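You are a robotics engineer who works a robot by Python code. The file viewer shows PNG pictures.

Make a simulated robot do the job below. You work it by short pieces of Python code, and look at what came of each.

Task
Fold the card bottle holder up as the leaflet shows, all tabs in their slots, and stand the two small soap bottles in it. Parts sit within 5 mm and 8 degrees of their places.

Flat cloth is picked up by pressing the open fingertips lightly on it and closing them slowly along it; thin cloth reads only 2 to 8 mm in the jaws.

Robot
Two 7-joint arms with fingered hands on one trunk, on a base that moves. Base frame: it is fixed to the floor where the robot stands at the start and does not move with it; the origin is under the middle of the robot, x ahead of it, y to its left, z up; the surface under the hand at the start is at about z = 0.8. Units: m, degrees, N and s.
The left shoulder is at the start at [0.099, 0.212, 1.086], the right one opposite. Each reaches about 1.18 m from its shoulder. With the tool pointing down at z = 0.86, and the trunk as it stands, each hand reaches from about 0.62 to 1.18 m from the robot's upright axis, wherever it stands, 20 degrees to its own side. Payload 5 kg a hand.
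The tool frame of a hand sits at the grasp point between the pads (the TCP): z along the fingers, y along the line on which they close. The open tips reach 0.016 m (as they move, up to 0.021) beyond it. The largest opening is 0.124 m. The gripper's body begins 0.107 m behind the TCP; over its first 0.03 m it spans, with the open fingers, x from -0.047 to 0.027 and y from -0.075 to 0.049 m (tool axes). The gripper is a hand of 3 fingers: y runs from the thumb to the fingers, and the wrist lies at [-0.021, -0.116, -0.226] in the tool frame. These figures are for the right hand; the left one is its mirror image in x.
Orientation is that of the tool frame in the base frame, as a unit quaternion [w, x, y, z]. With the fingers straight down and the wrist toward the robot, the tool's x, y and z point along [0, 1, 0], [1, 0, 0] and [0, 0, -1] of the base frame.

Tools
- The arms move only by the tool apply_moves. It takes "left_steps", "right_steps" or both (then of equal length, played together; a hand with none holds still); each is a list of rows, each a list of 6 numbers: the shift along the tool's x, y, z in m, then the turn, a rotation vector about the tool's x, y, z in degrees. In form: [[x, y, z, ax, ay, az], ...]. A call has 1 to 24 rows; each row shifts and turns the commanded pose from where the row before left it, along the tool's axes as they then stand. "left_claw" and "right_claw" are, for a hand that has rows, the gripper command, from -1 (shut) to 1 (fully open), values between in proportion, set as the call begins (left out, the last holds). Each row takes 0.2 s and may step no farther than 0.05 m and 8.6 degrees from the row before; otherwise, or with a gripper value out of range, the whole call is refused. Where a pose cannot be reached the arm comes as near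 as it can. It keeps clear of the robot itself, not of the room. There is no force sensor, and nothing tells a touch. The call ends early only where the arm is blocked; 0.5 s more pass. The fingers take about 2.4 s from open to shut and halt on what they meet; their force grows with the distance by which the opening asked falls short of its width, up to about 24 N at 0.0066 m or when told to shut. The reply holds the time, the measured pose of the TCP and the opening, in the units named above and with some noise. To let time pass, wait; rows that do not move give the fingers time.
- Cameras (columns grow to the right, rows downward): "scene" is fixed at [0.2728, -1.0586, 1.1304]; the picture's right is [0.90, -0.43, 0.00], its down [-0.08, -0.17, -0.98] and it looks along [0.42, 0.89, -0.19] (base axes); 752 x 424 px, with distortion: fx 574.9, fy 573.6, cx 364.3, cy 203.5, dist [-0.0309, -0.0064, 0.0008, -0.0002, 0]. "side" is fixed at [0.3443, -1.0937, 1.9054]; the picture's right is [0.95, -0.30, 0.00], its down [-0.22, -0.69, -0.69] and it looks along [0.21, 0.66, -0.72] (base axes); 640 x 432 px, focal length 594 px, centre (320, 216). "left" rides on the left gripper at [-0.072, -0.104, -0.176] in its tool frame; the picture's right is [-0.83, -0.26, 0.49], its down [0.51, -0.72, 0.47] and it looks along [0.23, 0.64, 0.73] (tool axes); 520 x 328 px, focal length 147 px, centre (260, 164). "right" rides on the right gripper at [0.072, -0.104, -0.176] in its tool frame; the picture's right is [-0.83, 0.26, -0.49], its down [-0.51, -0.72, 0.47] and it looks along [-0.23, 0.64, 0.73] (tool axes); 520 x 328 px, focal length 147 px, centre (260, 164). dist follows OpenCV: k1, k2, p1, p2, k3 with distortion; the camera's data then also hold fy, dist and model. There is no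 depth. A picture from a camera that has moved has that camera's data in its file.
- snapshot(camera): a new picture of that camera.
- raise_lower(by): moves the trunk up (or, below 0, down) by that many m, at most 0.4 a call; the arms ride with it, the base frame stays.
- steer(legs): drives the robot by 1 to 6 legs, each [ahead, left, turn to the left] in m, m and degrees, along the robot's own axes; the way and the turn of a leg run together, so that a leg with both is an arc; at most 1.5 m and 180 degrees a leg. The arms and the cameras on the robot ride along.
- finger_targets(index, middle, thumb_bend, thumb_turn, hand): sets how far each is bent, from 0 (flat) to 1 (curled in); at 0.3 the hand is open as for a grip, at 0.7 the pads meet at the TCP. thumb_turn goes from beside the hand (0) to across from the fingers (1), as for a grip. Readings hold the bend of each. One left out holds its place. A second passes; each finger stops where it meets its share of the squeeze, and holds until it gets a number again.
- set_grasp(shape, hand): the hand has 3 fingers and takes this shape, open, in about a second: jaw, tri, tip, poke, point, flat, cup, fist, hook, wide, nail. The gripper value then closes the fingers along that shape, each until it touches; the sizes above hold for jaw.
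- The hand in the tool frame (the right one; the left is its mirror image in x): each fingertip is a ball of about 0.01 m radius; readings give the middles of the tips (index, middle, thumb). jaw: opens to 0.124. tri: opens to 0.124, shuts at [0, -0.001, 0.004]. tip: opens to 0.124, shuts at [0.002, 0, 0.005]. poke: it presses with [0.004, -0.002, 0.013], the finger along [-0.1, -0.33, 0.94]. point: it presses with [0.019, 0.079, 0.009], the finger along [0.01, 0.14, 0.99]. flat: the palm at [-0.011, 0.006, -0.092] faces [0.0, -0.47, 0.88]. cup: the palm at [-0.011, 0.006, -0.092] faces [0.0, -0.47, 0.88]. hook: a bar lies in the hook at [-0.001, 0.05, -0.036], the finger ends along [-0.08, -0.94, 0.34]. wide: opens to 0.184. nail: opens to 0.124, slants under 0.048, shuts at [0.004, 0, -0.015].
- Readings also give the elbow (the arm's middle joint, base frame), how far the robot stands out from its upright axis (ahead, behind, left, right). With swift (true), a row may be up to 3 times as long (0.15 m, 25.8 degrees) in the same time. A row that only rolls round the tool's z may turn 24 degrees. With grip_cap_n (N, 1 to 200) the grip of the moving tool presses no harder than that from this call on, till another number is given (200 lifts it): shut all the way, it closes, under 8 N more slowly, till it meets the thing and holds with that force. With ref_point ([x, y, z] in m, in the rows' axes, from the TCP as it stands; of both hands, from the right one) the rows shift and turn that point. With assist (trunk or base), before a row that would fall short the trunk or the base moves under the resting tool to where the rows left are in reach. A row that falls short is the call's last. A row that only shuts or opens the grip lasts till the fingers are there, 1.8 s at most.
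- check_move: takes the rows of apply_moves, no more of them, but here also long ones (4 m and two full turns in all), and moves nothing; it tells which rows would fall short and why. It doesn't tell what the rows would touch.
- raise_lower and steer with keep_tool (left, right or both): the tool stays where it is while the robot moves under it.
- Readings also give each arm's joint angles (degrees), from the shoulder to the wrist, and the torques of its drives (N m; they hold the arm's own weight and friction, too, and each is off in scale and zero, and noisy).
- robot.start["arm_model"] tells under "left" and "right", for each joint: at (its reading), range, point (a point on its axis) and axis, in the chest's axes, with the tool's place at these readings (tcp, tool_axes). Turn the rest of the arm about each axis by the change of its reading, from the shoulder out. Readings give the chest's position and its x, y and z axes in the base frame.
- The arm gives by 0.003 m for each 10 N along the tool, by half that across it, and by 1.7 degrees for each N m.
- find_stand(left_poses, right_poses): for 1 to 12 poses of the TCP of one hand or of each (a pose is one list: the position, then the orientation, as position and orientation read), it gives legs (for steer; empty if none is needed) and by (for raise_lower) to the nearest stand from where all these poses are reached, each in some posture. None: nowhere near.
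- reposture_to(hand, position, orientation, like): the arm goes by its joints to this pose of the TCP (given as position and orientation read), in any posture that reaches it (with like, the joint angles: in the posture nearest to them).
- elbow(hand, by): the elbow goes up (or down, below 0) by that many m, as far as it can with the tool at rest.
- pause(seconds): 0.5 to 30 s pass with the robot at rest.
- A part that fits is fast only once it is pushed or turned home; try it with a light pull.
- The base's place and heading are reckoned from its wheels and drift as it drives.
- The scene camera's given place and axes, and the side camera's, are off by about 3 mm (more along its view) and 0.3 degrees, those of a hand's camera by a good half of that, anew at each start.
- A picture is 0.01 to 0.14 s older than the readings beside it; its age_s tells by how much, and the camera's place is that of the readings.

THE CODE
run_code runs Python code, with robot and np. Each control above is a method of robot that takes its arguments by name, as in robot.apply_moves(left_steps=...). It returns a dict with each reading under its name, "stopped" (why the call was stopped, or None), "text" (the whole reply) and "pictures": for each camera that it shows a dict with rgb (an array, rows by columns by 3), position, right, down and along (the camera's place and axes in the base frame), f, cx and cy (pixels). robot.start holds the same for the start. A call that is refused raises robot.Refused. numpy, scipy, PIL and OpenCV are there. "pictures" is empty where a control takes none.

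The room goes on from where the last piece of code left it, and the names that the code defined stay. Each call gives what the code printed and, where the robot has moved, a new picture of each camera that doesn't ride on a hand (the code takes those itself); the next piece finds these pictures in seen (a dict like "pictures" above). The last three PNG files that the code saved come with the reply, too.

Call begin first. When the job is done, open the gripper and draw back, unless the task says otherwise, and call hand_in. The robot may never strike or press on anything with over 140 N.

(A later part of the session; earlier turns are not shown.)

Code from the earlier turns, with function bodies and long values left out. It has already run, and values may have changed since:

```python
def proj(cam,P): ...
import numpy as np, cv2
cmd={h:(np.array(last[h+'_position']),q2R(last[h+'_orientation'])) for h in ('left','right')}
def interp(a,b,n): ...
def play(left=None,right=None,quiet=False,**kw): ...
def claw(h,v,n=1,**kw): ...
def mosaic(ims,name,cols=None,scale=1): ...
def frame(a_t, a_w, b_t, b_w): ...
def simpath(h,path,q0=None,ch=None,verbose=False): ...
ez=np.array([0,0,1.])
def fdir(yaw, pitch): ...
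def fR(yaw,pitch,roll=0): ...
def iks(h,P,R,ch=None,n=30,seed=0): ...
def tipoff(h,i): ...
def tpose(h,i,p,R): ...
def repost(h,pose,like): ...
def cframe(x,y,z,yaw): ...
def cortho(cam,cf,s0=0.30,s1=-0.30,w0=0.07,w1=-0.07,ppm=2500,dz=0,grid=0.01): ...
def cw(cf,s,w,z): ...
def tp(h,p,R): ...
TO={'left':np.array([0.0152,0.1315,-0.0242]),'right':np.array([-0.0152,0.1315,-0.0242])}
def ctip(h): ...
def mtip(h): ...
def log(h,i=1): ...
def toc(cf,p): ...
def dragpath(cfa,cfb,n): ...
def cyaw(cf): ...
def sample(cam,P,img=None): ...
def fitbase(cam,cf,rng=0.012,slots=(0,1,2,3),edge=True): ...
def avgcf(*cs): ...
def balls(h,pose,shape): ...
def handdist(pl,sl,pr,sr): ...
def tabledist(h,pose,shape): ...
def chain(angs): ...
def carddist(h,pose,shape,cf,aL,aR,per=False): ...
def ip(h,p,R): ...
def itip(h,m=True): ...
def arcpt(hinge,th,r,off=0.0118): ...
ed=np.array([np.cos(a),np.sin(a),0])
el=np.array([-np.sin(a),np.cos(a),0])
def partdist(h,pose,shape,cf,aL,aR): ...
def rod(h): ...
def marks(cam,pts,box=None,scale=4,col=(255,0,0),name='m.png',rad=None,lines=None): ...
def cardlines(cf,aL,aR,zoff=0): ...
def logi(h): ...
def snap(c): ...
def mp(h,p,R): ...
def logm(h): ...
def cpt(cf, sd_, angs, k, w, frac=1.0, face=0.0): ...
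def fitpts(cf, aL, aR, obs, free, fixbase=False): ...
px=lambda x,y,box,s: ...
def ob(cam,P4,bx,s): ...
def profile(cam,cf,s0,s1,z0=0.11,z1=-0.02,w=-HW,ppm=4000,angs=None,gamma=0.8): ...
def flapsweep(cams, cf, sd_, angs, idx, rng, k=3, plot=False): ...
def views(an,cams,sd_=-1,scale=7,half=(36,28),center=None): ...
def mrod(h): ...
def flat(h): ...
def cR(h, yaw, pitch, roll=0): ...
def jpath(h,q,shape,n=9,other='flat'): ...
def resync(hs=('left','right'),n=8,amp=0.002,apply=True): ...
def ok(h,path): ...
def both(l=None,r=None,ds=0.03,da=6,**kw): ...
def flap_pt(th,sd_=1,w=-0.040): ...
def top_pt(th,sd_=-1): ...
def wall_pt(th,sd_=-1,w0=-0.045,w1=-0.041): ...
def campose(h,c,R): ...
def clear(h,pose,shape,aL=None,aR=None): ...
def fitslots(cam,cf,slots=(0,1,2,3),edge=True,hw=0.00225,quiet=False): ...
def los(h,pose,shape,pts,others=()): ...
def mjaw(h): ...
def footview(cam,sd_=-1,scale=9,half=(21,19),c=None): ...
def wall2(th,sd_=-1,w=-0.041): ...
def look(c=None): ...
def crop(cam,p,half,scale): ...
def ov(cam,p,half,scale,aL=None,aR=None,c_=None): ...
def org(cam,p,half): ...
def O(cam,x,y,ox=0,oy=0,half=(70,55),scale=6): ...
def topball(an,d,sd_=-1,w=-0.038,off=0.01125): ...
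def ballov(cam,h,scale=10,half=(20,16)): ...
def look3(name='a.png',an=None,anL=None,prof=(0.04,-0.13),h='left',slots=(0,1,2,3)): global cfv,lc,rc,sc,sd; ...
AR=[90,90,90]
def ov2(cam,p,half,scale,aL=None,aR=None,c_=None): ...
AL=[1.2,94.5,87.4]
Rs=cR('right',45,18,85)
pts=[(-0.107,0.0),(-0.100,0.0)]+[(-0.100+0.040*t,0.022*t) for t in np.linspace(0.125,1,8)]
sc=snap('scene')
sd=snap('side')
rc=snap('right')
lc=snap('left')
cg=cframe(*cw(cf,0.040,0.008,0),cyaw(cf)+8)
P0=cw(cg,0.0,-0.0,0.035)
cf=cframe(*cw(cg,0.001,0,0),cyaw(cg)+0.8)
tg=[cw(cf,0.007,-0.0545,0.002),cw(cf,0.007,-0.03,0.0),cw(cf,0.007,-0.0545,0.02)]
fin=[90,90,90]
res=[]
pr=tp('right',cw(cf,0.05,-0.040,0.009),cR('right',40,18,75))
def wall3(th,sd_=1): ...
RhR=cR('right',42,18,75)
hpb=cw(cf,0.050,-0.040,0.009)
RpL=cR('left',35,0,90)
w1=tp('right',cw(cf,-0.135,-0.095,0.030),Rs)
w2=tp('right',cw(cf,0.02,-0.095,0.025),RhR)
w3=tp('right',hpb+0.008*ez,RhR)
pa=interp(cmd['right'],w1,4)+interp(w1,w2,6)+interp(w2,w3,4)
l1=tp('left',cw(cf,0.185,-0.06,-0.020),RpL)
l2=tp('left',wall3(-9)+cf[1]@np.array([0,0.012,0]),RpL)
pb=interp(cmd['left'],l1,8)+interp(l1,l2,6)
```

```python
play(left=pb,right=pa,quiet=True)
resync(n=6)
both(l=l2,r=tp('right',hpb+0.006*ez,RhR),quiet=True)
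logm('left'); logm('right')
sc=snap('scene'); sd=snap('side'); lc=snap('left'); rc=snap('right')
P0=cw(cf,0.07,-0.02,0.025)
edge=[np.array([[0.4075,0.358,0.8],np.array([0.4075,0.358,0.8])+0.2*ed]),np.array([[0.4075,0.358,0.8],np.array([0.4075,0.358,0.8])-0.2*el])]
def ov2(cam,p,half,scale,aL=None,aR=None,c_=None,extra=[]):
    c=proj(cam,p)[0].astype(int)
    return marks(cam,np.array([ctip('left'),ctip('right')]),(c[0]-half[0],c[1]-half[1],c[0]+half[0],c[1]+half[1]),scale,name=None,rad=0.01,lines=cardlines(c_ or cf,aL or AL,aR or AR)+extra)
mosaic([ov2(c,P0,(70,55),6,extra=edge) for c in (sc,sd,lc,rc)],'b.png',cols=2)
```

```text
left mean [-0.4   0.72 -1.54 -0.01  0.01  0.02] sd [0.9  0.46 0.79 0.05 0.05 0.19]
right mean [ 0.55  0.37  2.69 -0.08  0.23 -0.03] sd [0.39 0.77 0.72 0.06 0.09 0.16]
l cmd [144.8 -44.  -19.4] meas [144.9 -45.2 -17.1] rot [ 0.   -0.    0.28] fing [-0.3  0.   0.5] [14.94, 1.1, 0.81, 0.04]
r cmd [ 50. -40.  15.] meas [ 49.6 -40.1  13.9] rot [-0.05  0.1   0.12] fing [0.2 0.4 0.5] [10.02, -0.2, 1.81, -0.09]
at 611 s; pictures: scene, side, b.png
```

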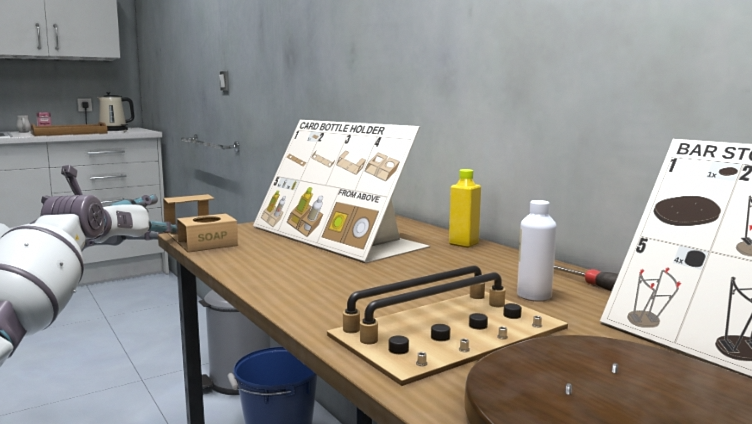

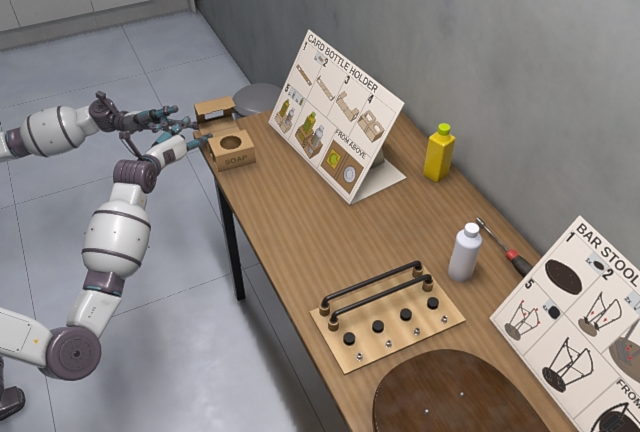

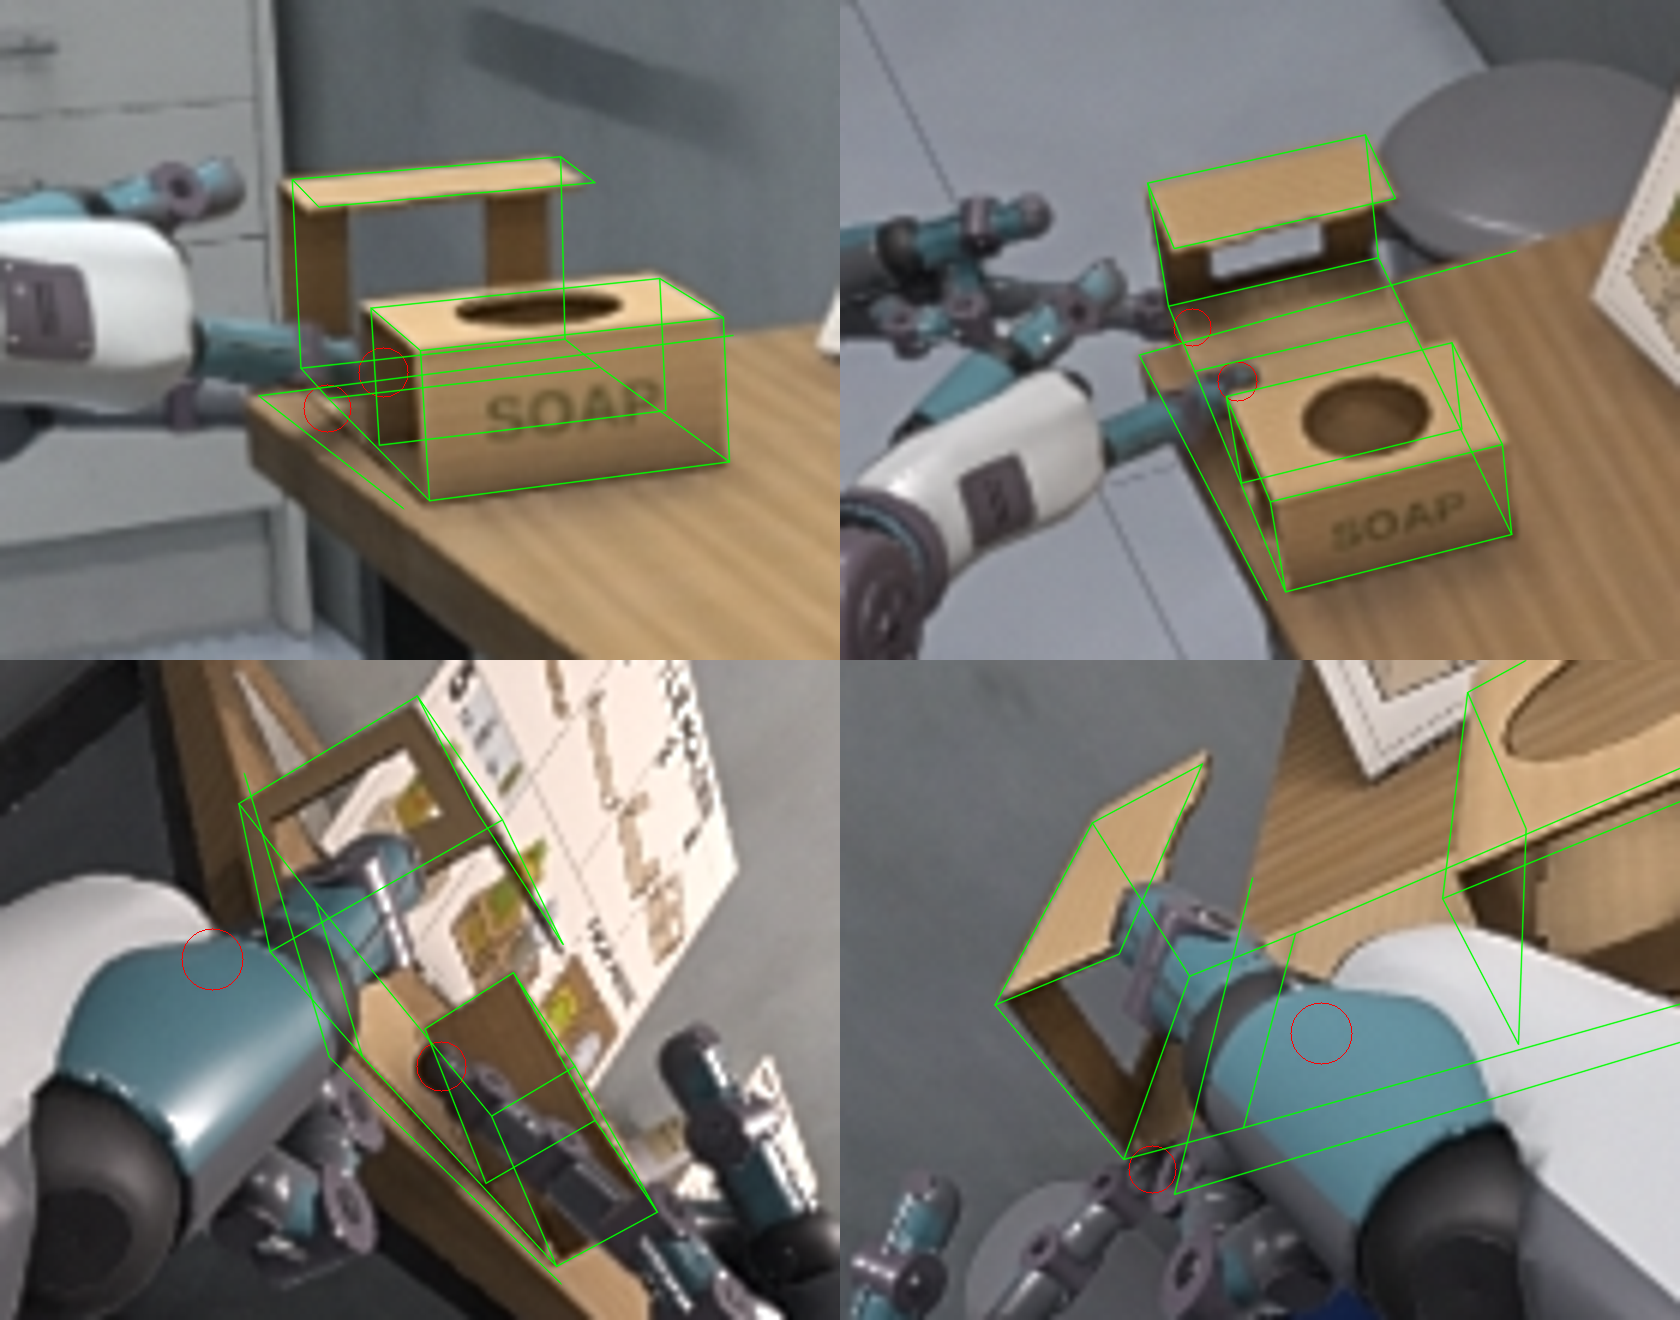

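```python
print([ [x for x in partdist('right',tp('right',hpb,RhR),'mrod',cf,[a,94.5,87.4],AR) if x[0]!='middle'][0] for a in (0,20,40,60,80)])
play(right=[tp('right',hpb+dz*ez,RhR) for dz in (0.002,-0.002,-0.006,-0.009)],quiet=True); logm('right')
play(left=[tp('left',wall3(-9)+cf[1]@np.array([0,d,0]),RpL) for d in (0.006,0)],quiet=True)
outs=[]
for rng in (range(-4,22,5),range(26,52,5),range(56,77,5)):
    play(left=[tp('left',wall3(th),RpL) for th in rng],quiet=True); logm('left'); logm('right')
    sc=snap('scene'); sd=snap('side'); rc=snap('right')
    an=[rng[-1]-4,94.5,87.4]
    outs+=[ov2(c,P0,(55,45),5,aL=an) for c in (sc,sd,rc)]
mosaic(outs,'a.png',cols=3)
```

```text
[('th2', (46.8, 82.1)), ('th2', (34.6, 82.1)), ('th2', (32.8, 82.1)), ('th2', (29.8, 82.1)), ('th2', (38.4, 82.1))]
r cmd [ 50. -40.   0.] meas [ 48.9 -41.    2.4] rot [-0.06 -0.98 -0.01] fing [ 4.1 -1.2 -0.6] [7.27, 0.2, 0.6, 0.08]
l cmd [133.6 -44.    5.1] meas [132.4 -43.4   4.6] rot [-0.23  0.69  0.05] fing [ 3.9 -0.8 -0.5] [16.34, 1.6, 1.02, -0.19]
r cmd [ 50. -40.   0.] meas [ 48.9 -40.6   3. ] rot [-0.11 -1.17 -0.04] fing [ 3.5  0.5 -0.7] [7.14, 0.22, 0.46, 0.05]
l cmd [122.2 -41.4  25.2] meas [122.5 -41.6  23.3] rot [-0.18  0.86  0.57] fing [ 3.7  0.9 -1.8] [16.52, 1.43, 0.98, -0.19]
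r cmd [ 50. -40.   0.] meas [ 47.8 -39.8   5. ] rot [-0.29 -1.48 -0.14] fing [ 5.4  1.8 -2.7] [7.34, 0.58, 0.25, 0.17]
l cmd [107.  -41.   35.2] meas [109.9 -41.1  34.2] rot [-0.06  0.63  0.68] fing [ 3.2  1.7 -2.9] [17.65, 1.27, 0.96, -0.13]
r cmd [ 50. -40.   0.] meas [ 46.9 -39.6   4.1] rot [-0.19 -1.28 -0.3 ] fing [ 5.4  1.8 -2.7] [7.84, 0.6, 0.41, 0.17]
at 618 s; pictures: scene, side, a.png
```

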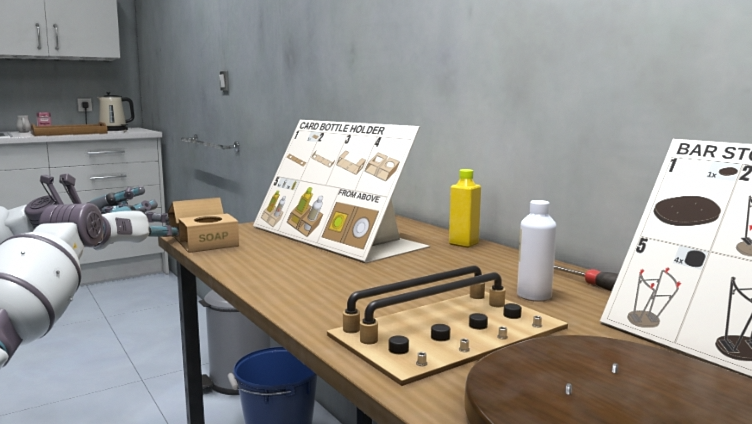

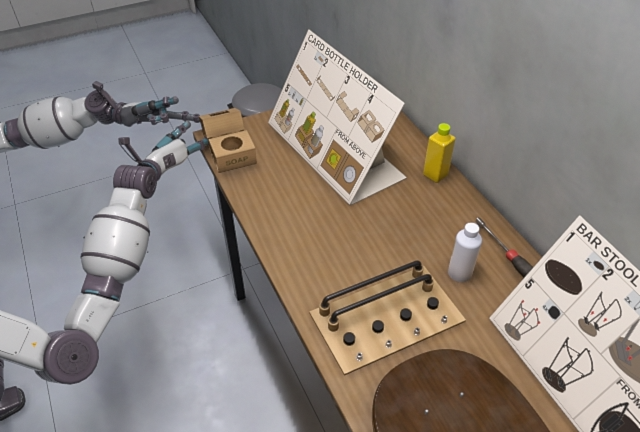

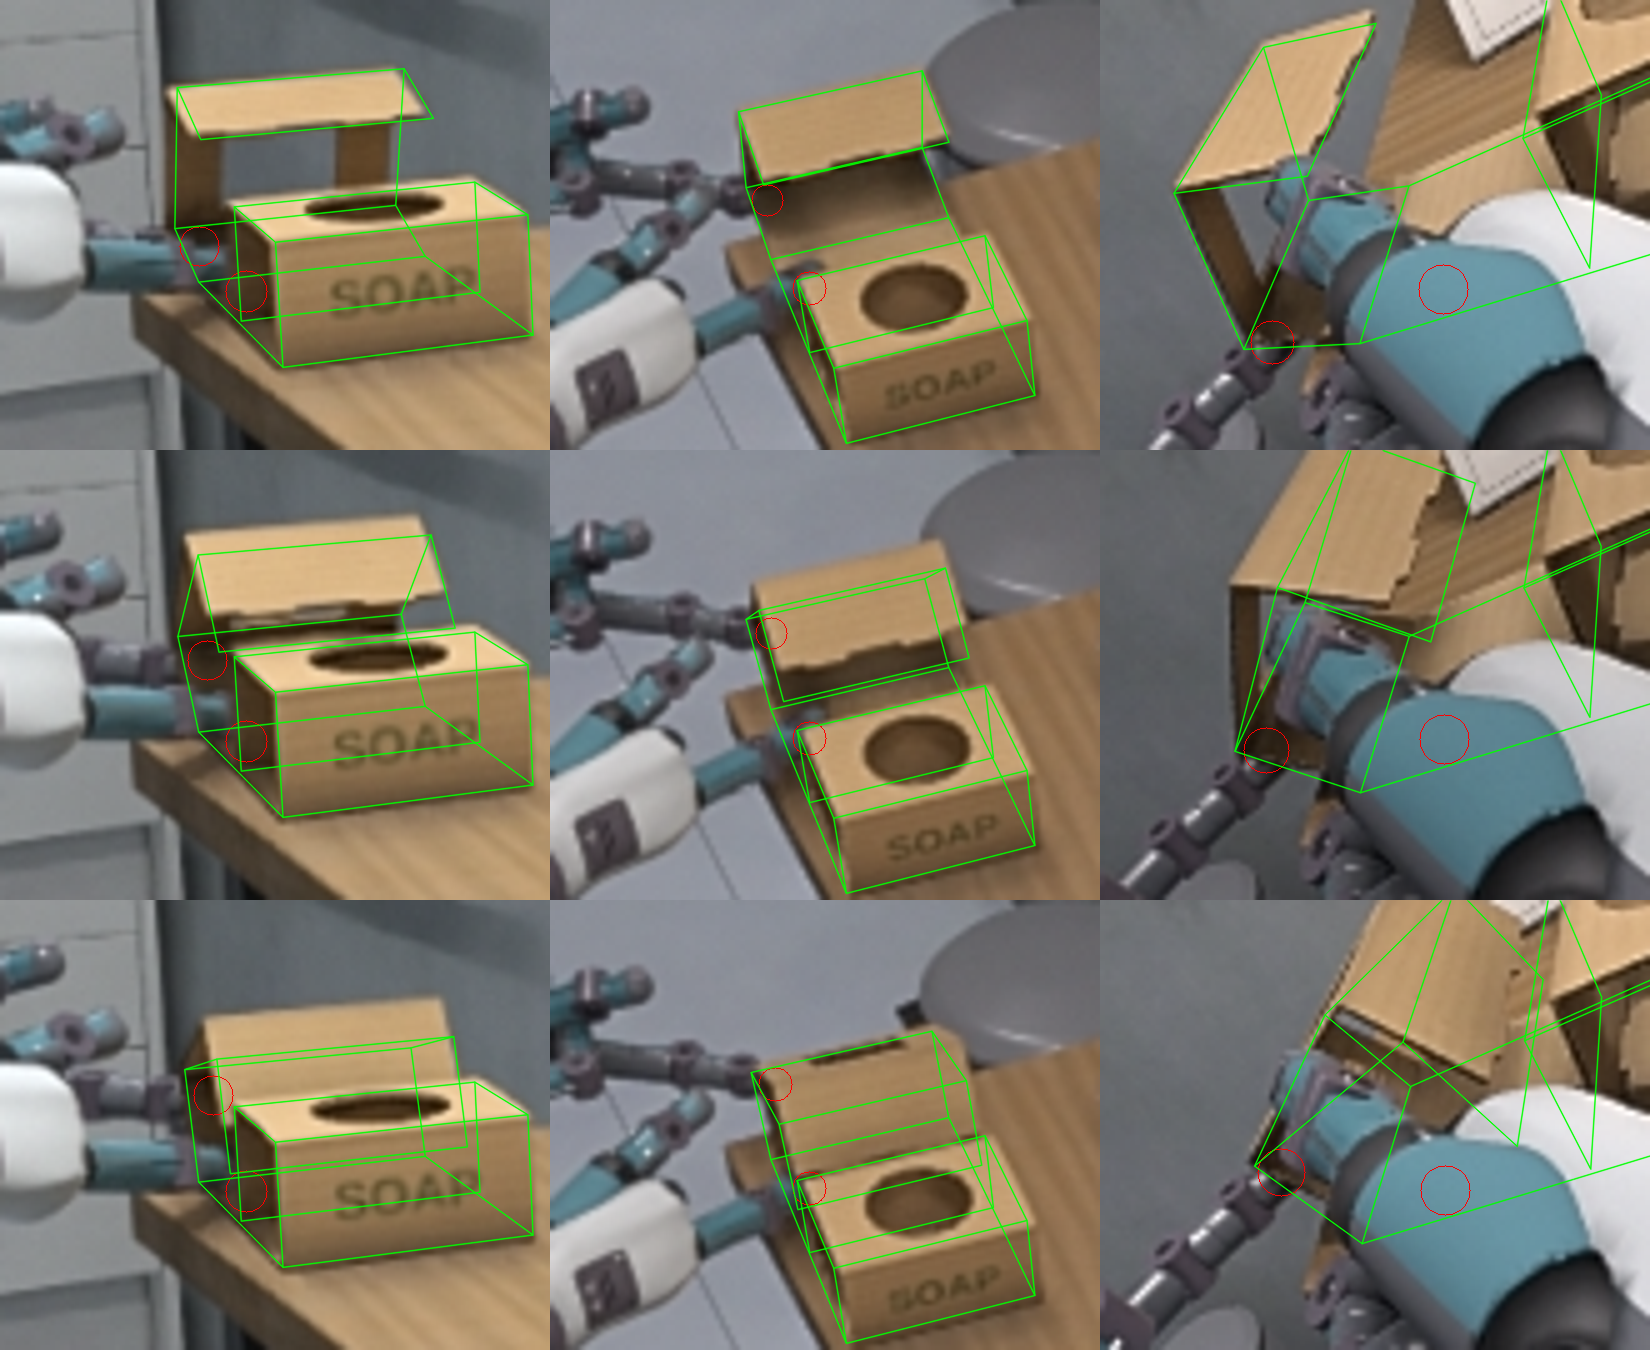

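```python
def wall4(th,lag=0.013):
    t=np.radians(th); return wall3(th)+cf[1]@np.array([0,-np.sin(t),np.cos(t)])*lag
cf_s=cframe(*cw(cf,-0.004,0.001,0),cyaw(cf))
outs=[]
for rng in ((62,66,70),(74,77,80)):
    play(left=[tp('left',wall4(th),RpL) for th in rng],quiet=True); logm('left'); logm('right')
    sc=snap('scene'); sd=snap('side'); rc=snap('right'); lc=snap('left')
    an=[rng[-1],94.5,87.4]
    outs+=[ov2(c,cw(cf,0.03,-0.02,0.03),(42,36),5,aL=an,c_=cf_s) for c in (sc,sd,rc,lc)]
    print(flapsweep([sc,sd],cf_s,1,an,0,np.arange(55,95,0.5),k=2))
mosaic(outs,'a.png',cols=4)
mosaic([crop(c,cw(cf,0.02,-0.04,0.025),(42,36),10) for c in (rc,lc)],'b.png',cols=2)
```

```text
l cmd [ 98.7 -41.   37.9] meas [100.9 -41.7  37.5] rot [-0.06  0.63  0.68] fing [ 3.2  1.7 -2.9] [17.58, 1.32, 0.75, -0.15]
r cmd [ 50. -40.   0.] meas [ 45.2 -38.    3.5] rot [-0.31 -1.21 -0.54] fing [ 3.8  1.3 -2.8] [8.12, 0.6, 0.6, 0.13]
[87.5, 60.0]
l cmd [ 91.5 -41.   38.3] meas [ 93.4 -42.3  38.2] rot [-0.06  0.52  0.8 ] fing [ 2.8  1.8 -3.5] [17.25, 1.35, 0.78, -0.13]
r cmd [ 50. -40.   0.] meas [ 45.3 -37.9   2.6] rot [-0.35 -1.03 -0.52] fing [ 3.8  1.3 -2.8] [9.31, 0.43, 0.65, 0.11]
[71.5, 64.5]
at 620 s; pictures: scene, side, a.png, b.png
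```

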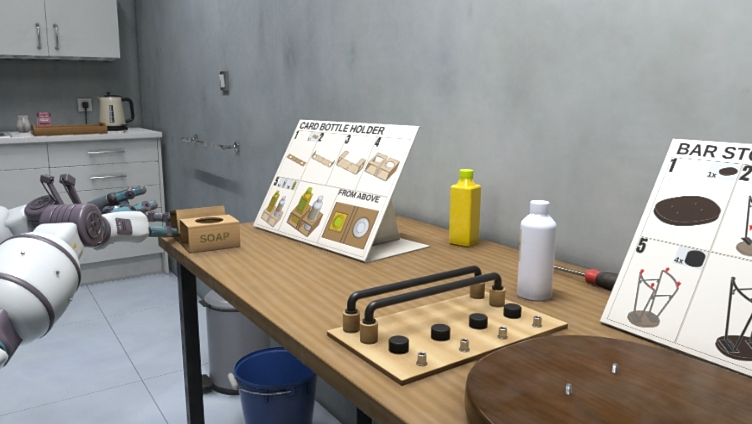

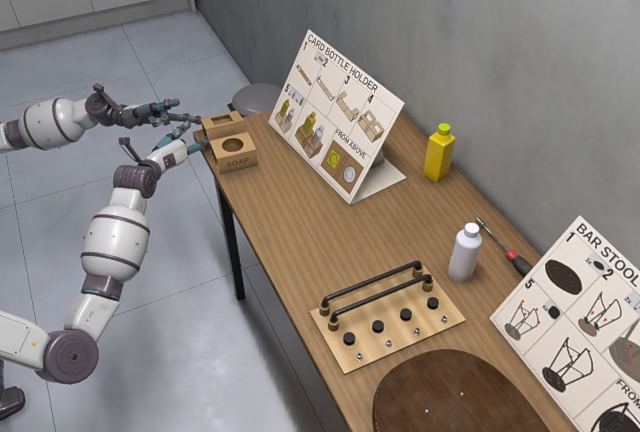

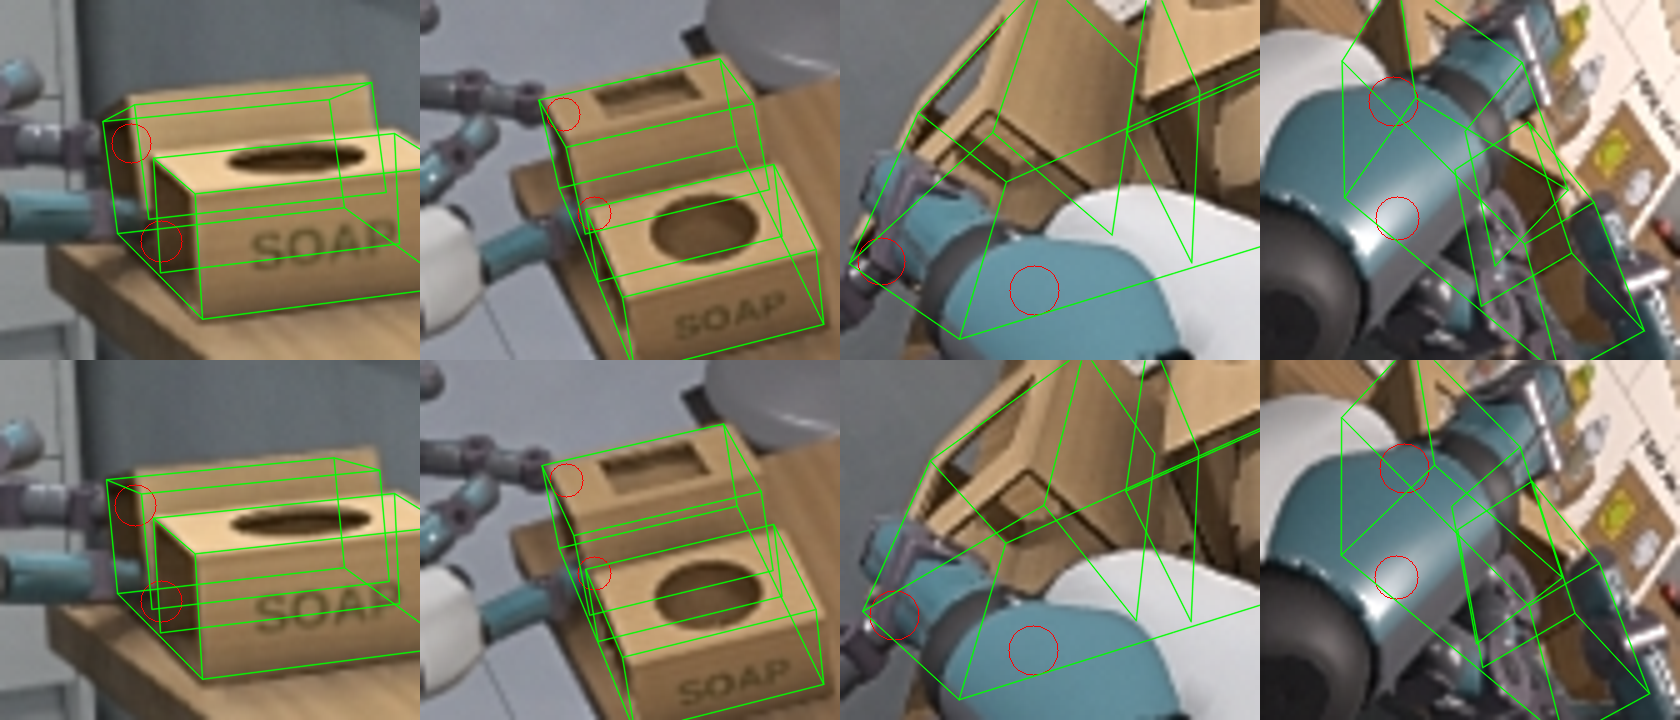

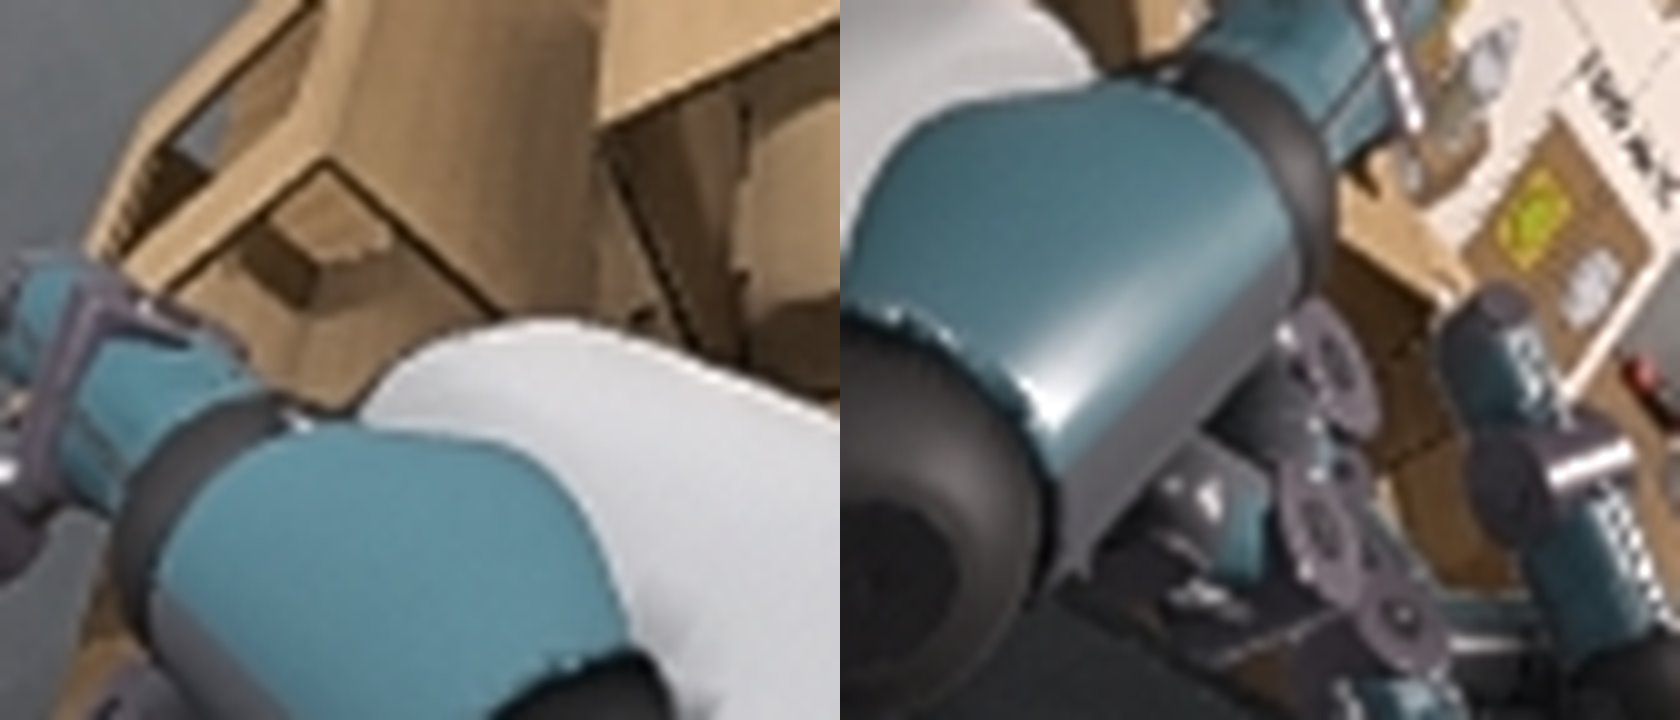

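```python
print(handdist(tp('left',cw(cf,0.072,-0.041,0.042),RpL),'mrod',cmd['right'],'mrod'))
cf_s=cframe(*cw(cf,-0.008,0.002,0),cyaw(cf)+0.7)
outs=[]
for s,z in ((0.088,0.040),(0.0845,0.0412),(0.081,0.042)):
    play(left=[tp('left',cw(cf,s,-0.041,z),RpL)],quiet=True); logm('left'); logm('right')
    sc=snap('scene'); sd=snap('side'); rc=snap('right')
    outs+=[crop(c,cw(cf,0.02,-0.0,0.04),(50,36),5.5) for c in (sc,sd,rc)]
    print(flapsweep([sc,sd],cf_s,1,an,0,np.arange(55,95,0.5),k=2))
mosaic(outs,'a.png',cols=3)
```

```text
(26.4, 'middle', 'middle')
l cmd [ 88. -41.  40.] meas [ 89.4 -40.7  41.5] rot [-0.    0.23  0.63] fing [ 1.3  1.2 -1.1] [14.49, 1.02, 0.82, 0.04]
r cmd [ 50. -40.   0.] meas [ 47.5 -39.9   2.4] rot [-0.19 -1.05 -0.35] fing [ 3.8  1.3 -2.8] [8.0, 0.25, 0.96, 0.09]
[74.5, 76.5]
l cmd [ 84.5 -41.   41.2] meas [ 85.8 -39.3  42.4] rot [-0.    0.23  0.74] fing [ 1.7  0.5 -3.1] [17.08, 1.1, 0.74, -0.09]
r cmd [ 50. -40.   0.] meas [ 46.5 -39.6   2.2] rot [-0.17 -0.99 -0.6 ] fing [ 3.8  1.3 -2.8] [9.4, 0.35, 0.6, 0.1]
[75.5, 78.0]
l cmd [ 81. -41.  42.] meas [ 84.6 -40.4  41.4] rot [0.05 0.4  0.8 ] fing [ 1.7  0.5 -3.1] [16.07, 1.06, 0.49, -0.06]
r cmd [ 50. -40.   0.] meas [ 46.5 -39.6   2.2] rot [-0.17 -0.99 -0.6 ] fing [ 3.8  1.3 -2.8] [8.12, 0.39, 0.8, 0.1]
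[79.0, 79.5]
at 622 s; pictures: scene, side, a.png
```

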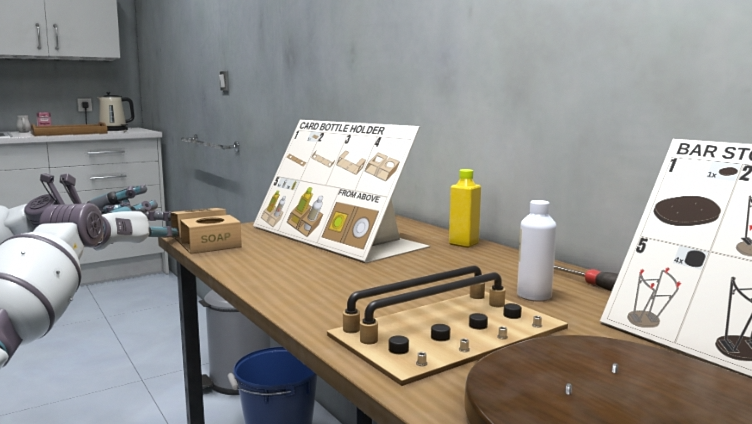

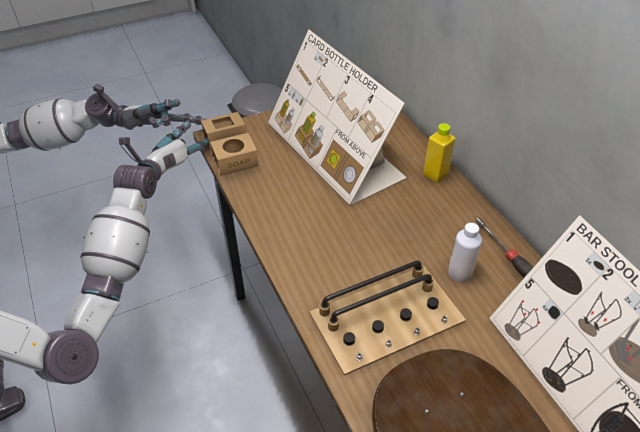

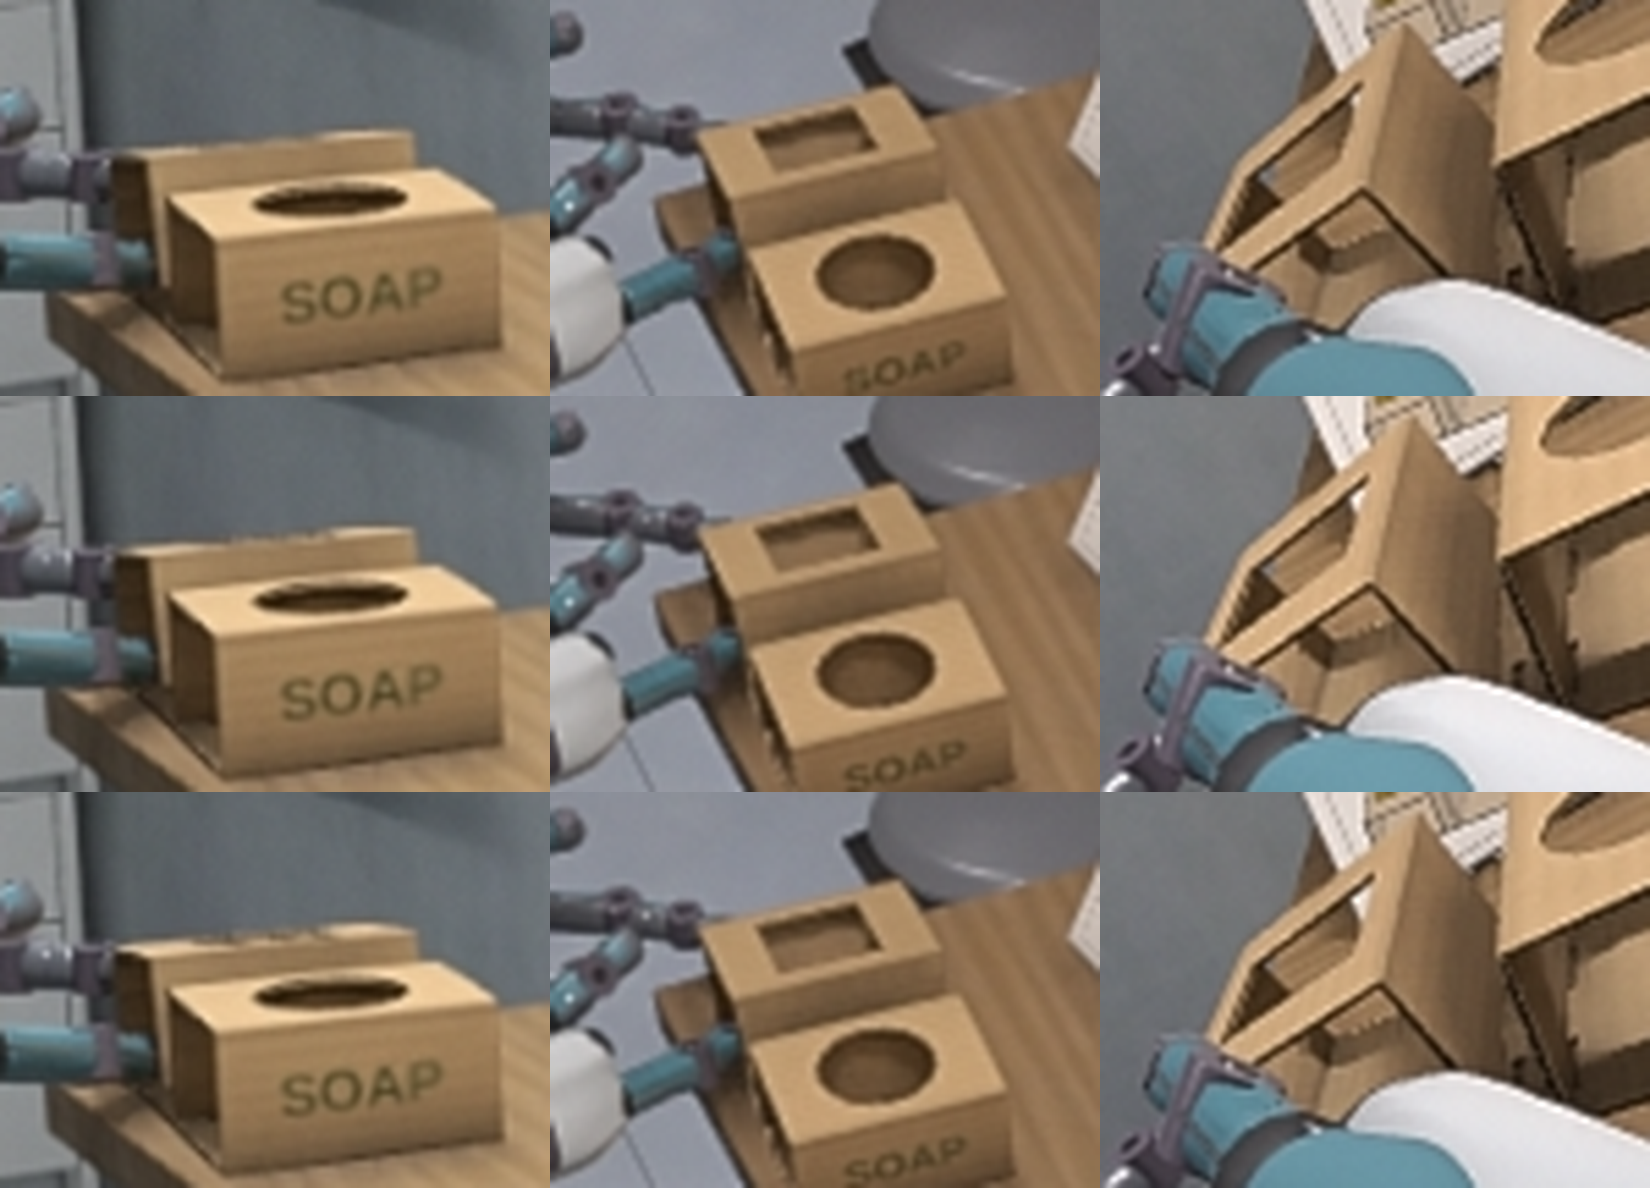

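```python
play(right=[tp('right',hpb-0.012*ez,RhR)],quiet=True); logm('right')
cf_s=cframe(*cw(cf,-0.012,0.002,0),cyaw(cf)+1.2)
outs=[]
for s,z in ((0.078,0.0425),(0.075,0.043),(0.072,0.0432)):
    play(left=[tp('left',cw(cf,s,-0.041,z),RpL)],quiet=True); logm('left'); logm('right')
    sc=snap('scene'); sd=snap('side'); rc=snap('right')
    outs+=[crop(c,cw(cf,0.02,-0.0,0.04),(50,36),5.5) for c in (sc,sd,rc)]
    print(flapsweep([sc,sd],cf_s,1,an,0,np.arange(55,95,0.5),k=2))
mosaic(outs,'a.png',cols=3)
```

```text
r cmd [ 50. -40.  -3.] meas [ 46.7 -39.9   2.5] rot [-0.3  -1.3  -0.41] fing [ 3.8  1.3 -2.8] [7.82, 0.62, 0.3, 0.25]
l cmd [ 78.  -41.   42.5] meas [ 82.1 -40.7  41.9] rot [0.05 0.4  0.8 ] fing [ 1.7  0.5 -3.1] [16.07, 1.06, 0.64, -0.01]
r cmd [ 50. -40.  -3.] meas [ 46.7 -40.    2.8] rot [-0.31 -1.43 -0.5 ] fing [ 3.8  1.3 -2.8] [8.07, 0.51, 0.2, 0.1]
[82.5, 81.5]
l cmd [ 75. -41.  43.] meas [ 78.4 -40.5  43.5] rot [-0.06  0.29  0.8 ] fing [ 2.2  1.9 -3. ] [16.92, 1.22, 0.78, -0.17]
r cmd [ 50. -40.  -3.] meas [ 46.6 -39.9   2.7] rot [-0.31 -1.43 -0.5 ] fing [ 3.8  1.3 -2.8] [7.29, 0.58, 0.38, 0.1]
[83.5, 85.0]
l cmd [ 72.  -41.   43.2] meas [ 76.3 -41.9  43.7] rot [-0.17  0.29  0.91] fing [ 2.   2.6 -3.9] [15.41, 1.19, 0.2, -0.07]
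r cmd [ 50. -40.  -3.] meas [ 46.  -39.9   2.4] rot [-0.36 -1.3  -0.7 ] fing [ 4.3  2.8 -3.1] [8.47, 0.45, 0.44, 0.26]
[83.5, 85.0]
at 624 s; pictures: scene, side, a.png
```

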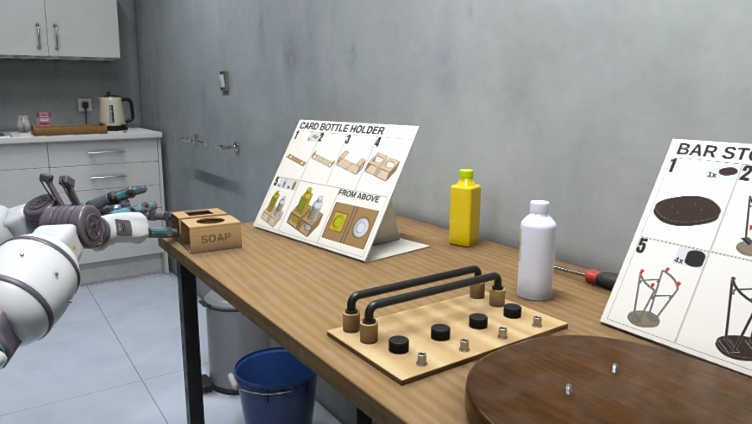

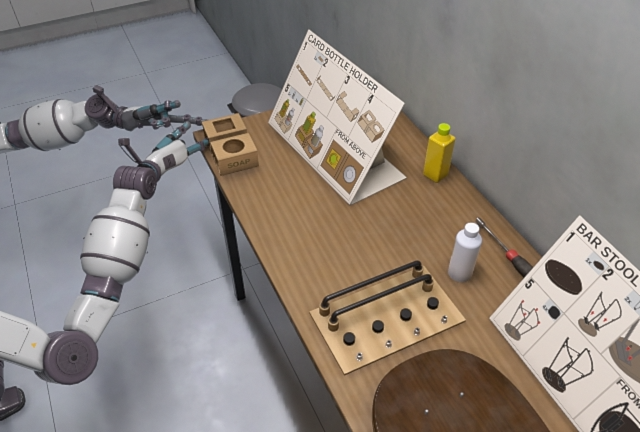

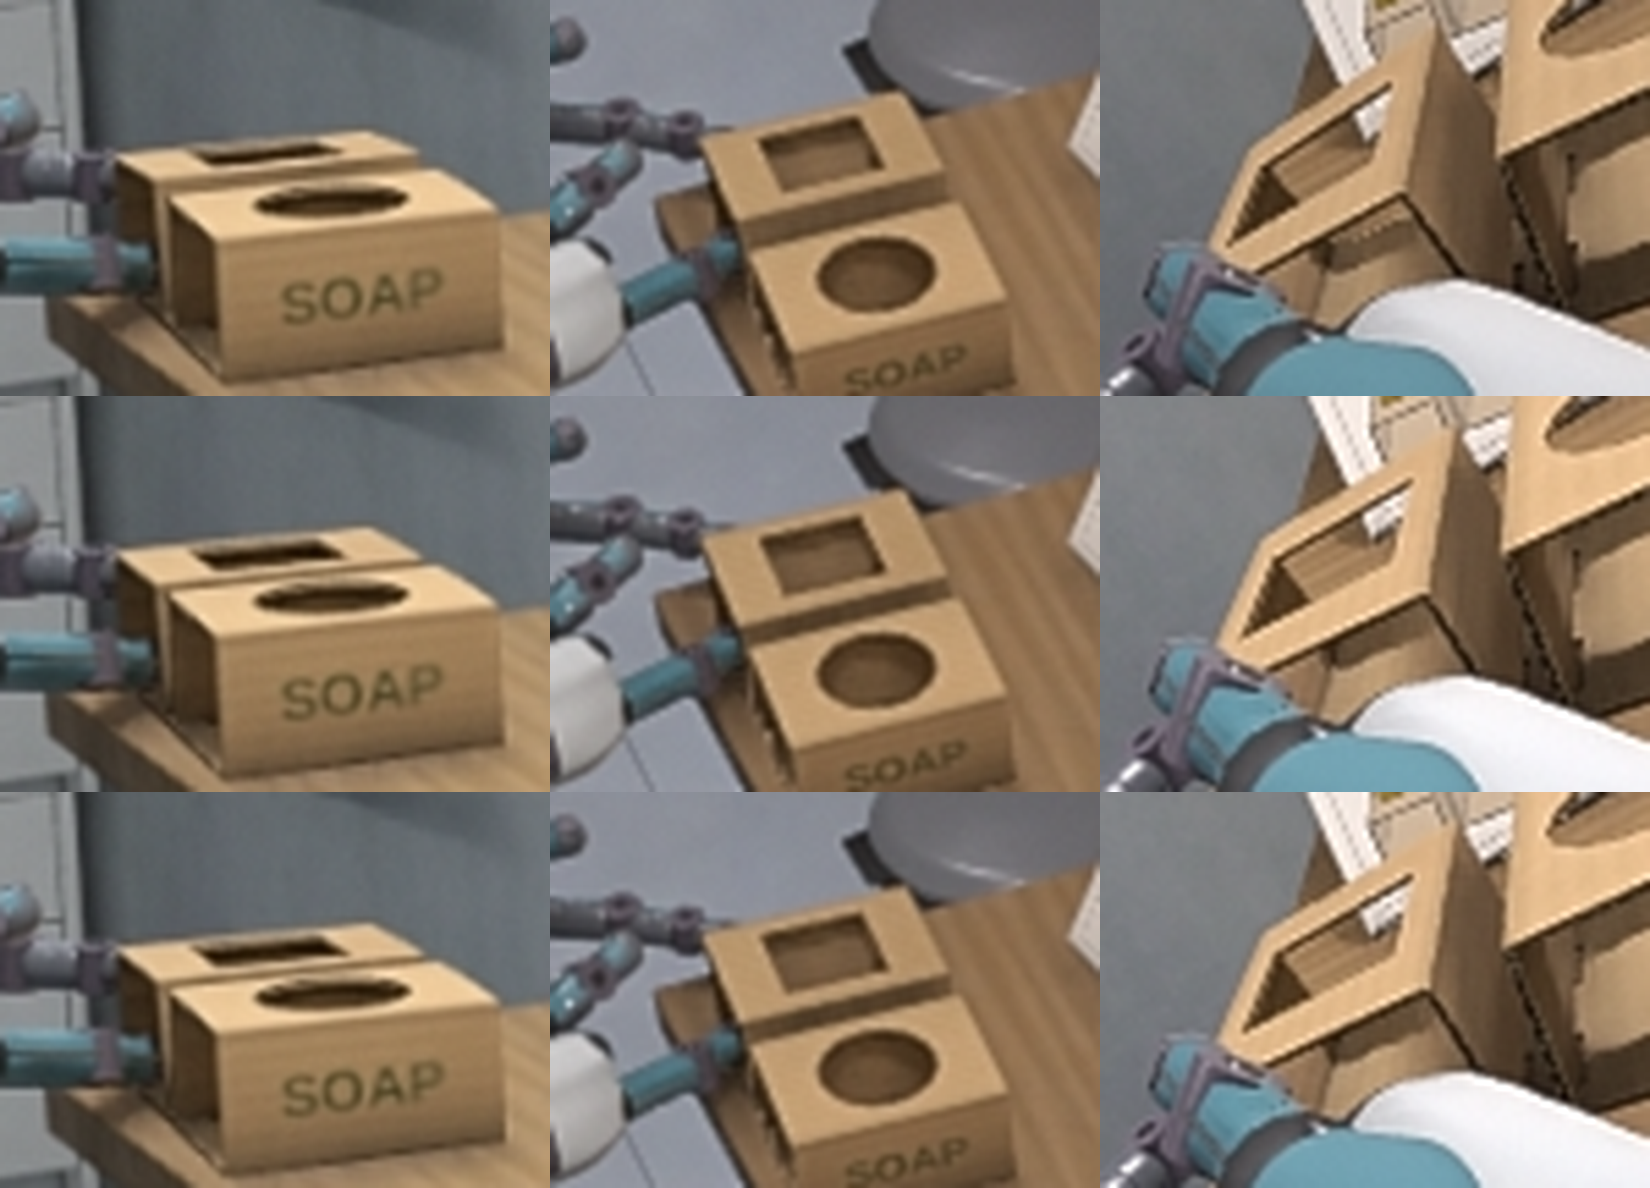

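```python
print(handdist(tp('left',cw(cf,0.060,-0.041,0.043),RpL),'mrod',cmd['right'],'mrod'))
cf_s=cframe(*cw(cf,-0.014,0.002,0),cyaw(cf)+1.5)
outs=[]
for s,z in ((0.069,0.0435),(0.066,0.0438),(0.063,0.044)):
    play(left=[tp('left',cw(cf,s,-0.041,z),RpL)],quiet=True); logm('left'); logm('right')
    sc=snap('scene'); sd=snap('side'); rc=snap('right')
    outs+=[crop(c,cw(cf,0.01,-0.0,0.04),(50,36),5.5) for c in (sc,sd,rc)]
    print(flapsweep([sc,sd],cf_s,1,an,0,np.arange(55,99,0.5),k=2))
mosaic(outs,'a.png',cols=3)
```

```text
(23.3, 'i1', 'i1')
l cmd [ 69.  -41.   43.5] meas [ 73.4 -42.   43.6] rot [-0.17  0.29  0.91] fing [ 2.   2.6 -3.9] [16.49, 1.44, 0.41, -0.19]
r cmd [ 50. -40.  -3.] meas [ 45.7 -39.8   2.4] rot [-0.36 -1.3  -0.7 ] fing [ 4.3  2.8 -3.1] [8.17, 0.61, 0.25, 0.23]
[84.0, 85.5]
l cmd [ 66.  -41.   43.8] meas [ 70.5 -41.7  43.6] rot [-0.17  0.29  0.91] fing [ 0.8  2.1 -4. ] [17.1, 0.9, 0.47, -0.21]
r cmd [ 50. -40.  -3.] meas [ 45.7 -39.8   2.5] rot [-0.36 -1.3  -0.7 ] fing [ 4.3  2.8 -3.1] [7.88, 0.68, 0.33, 0.23]
[84.0, 86.5]
l cmd [ 63. -41.  44.] meas [ 66.1 -41.1  43.4] rot [-0.17  0.17  1.03] fing [ 0.8  2.1 -4. ] [16.73, 1.07, 0.52, 0.08]
r cmd [ 50. -40.  -3.] meas [ 45.7 -39.7   2.5] rot [-0.36 -1.3  -0.7 ] fing [ 4.3  2.8 -3.1] [8.47, 0.69, 0.53, 0.16]
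[85.0, 65.0]
at 626 s; pictures: scene, side, a.png
```

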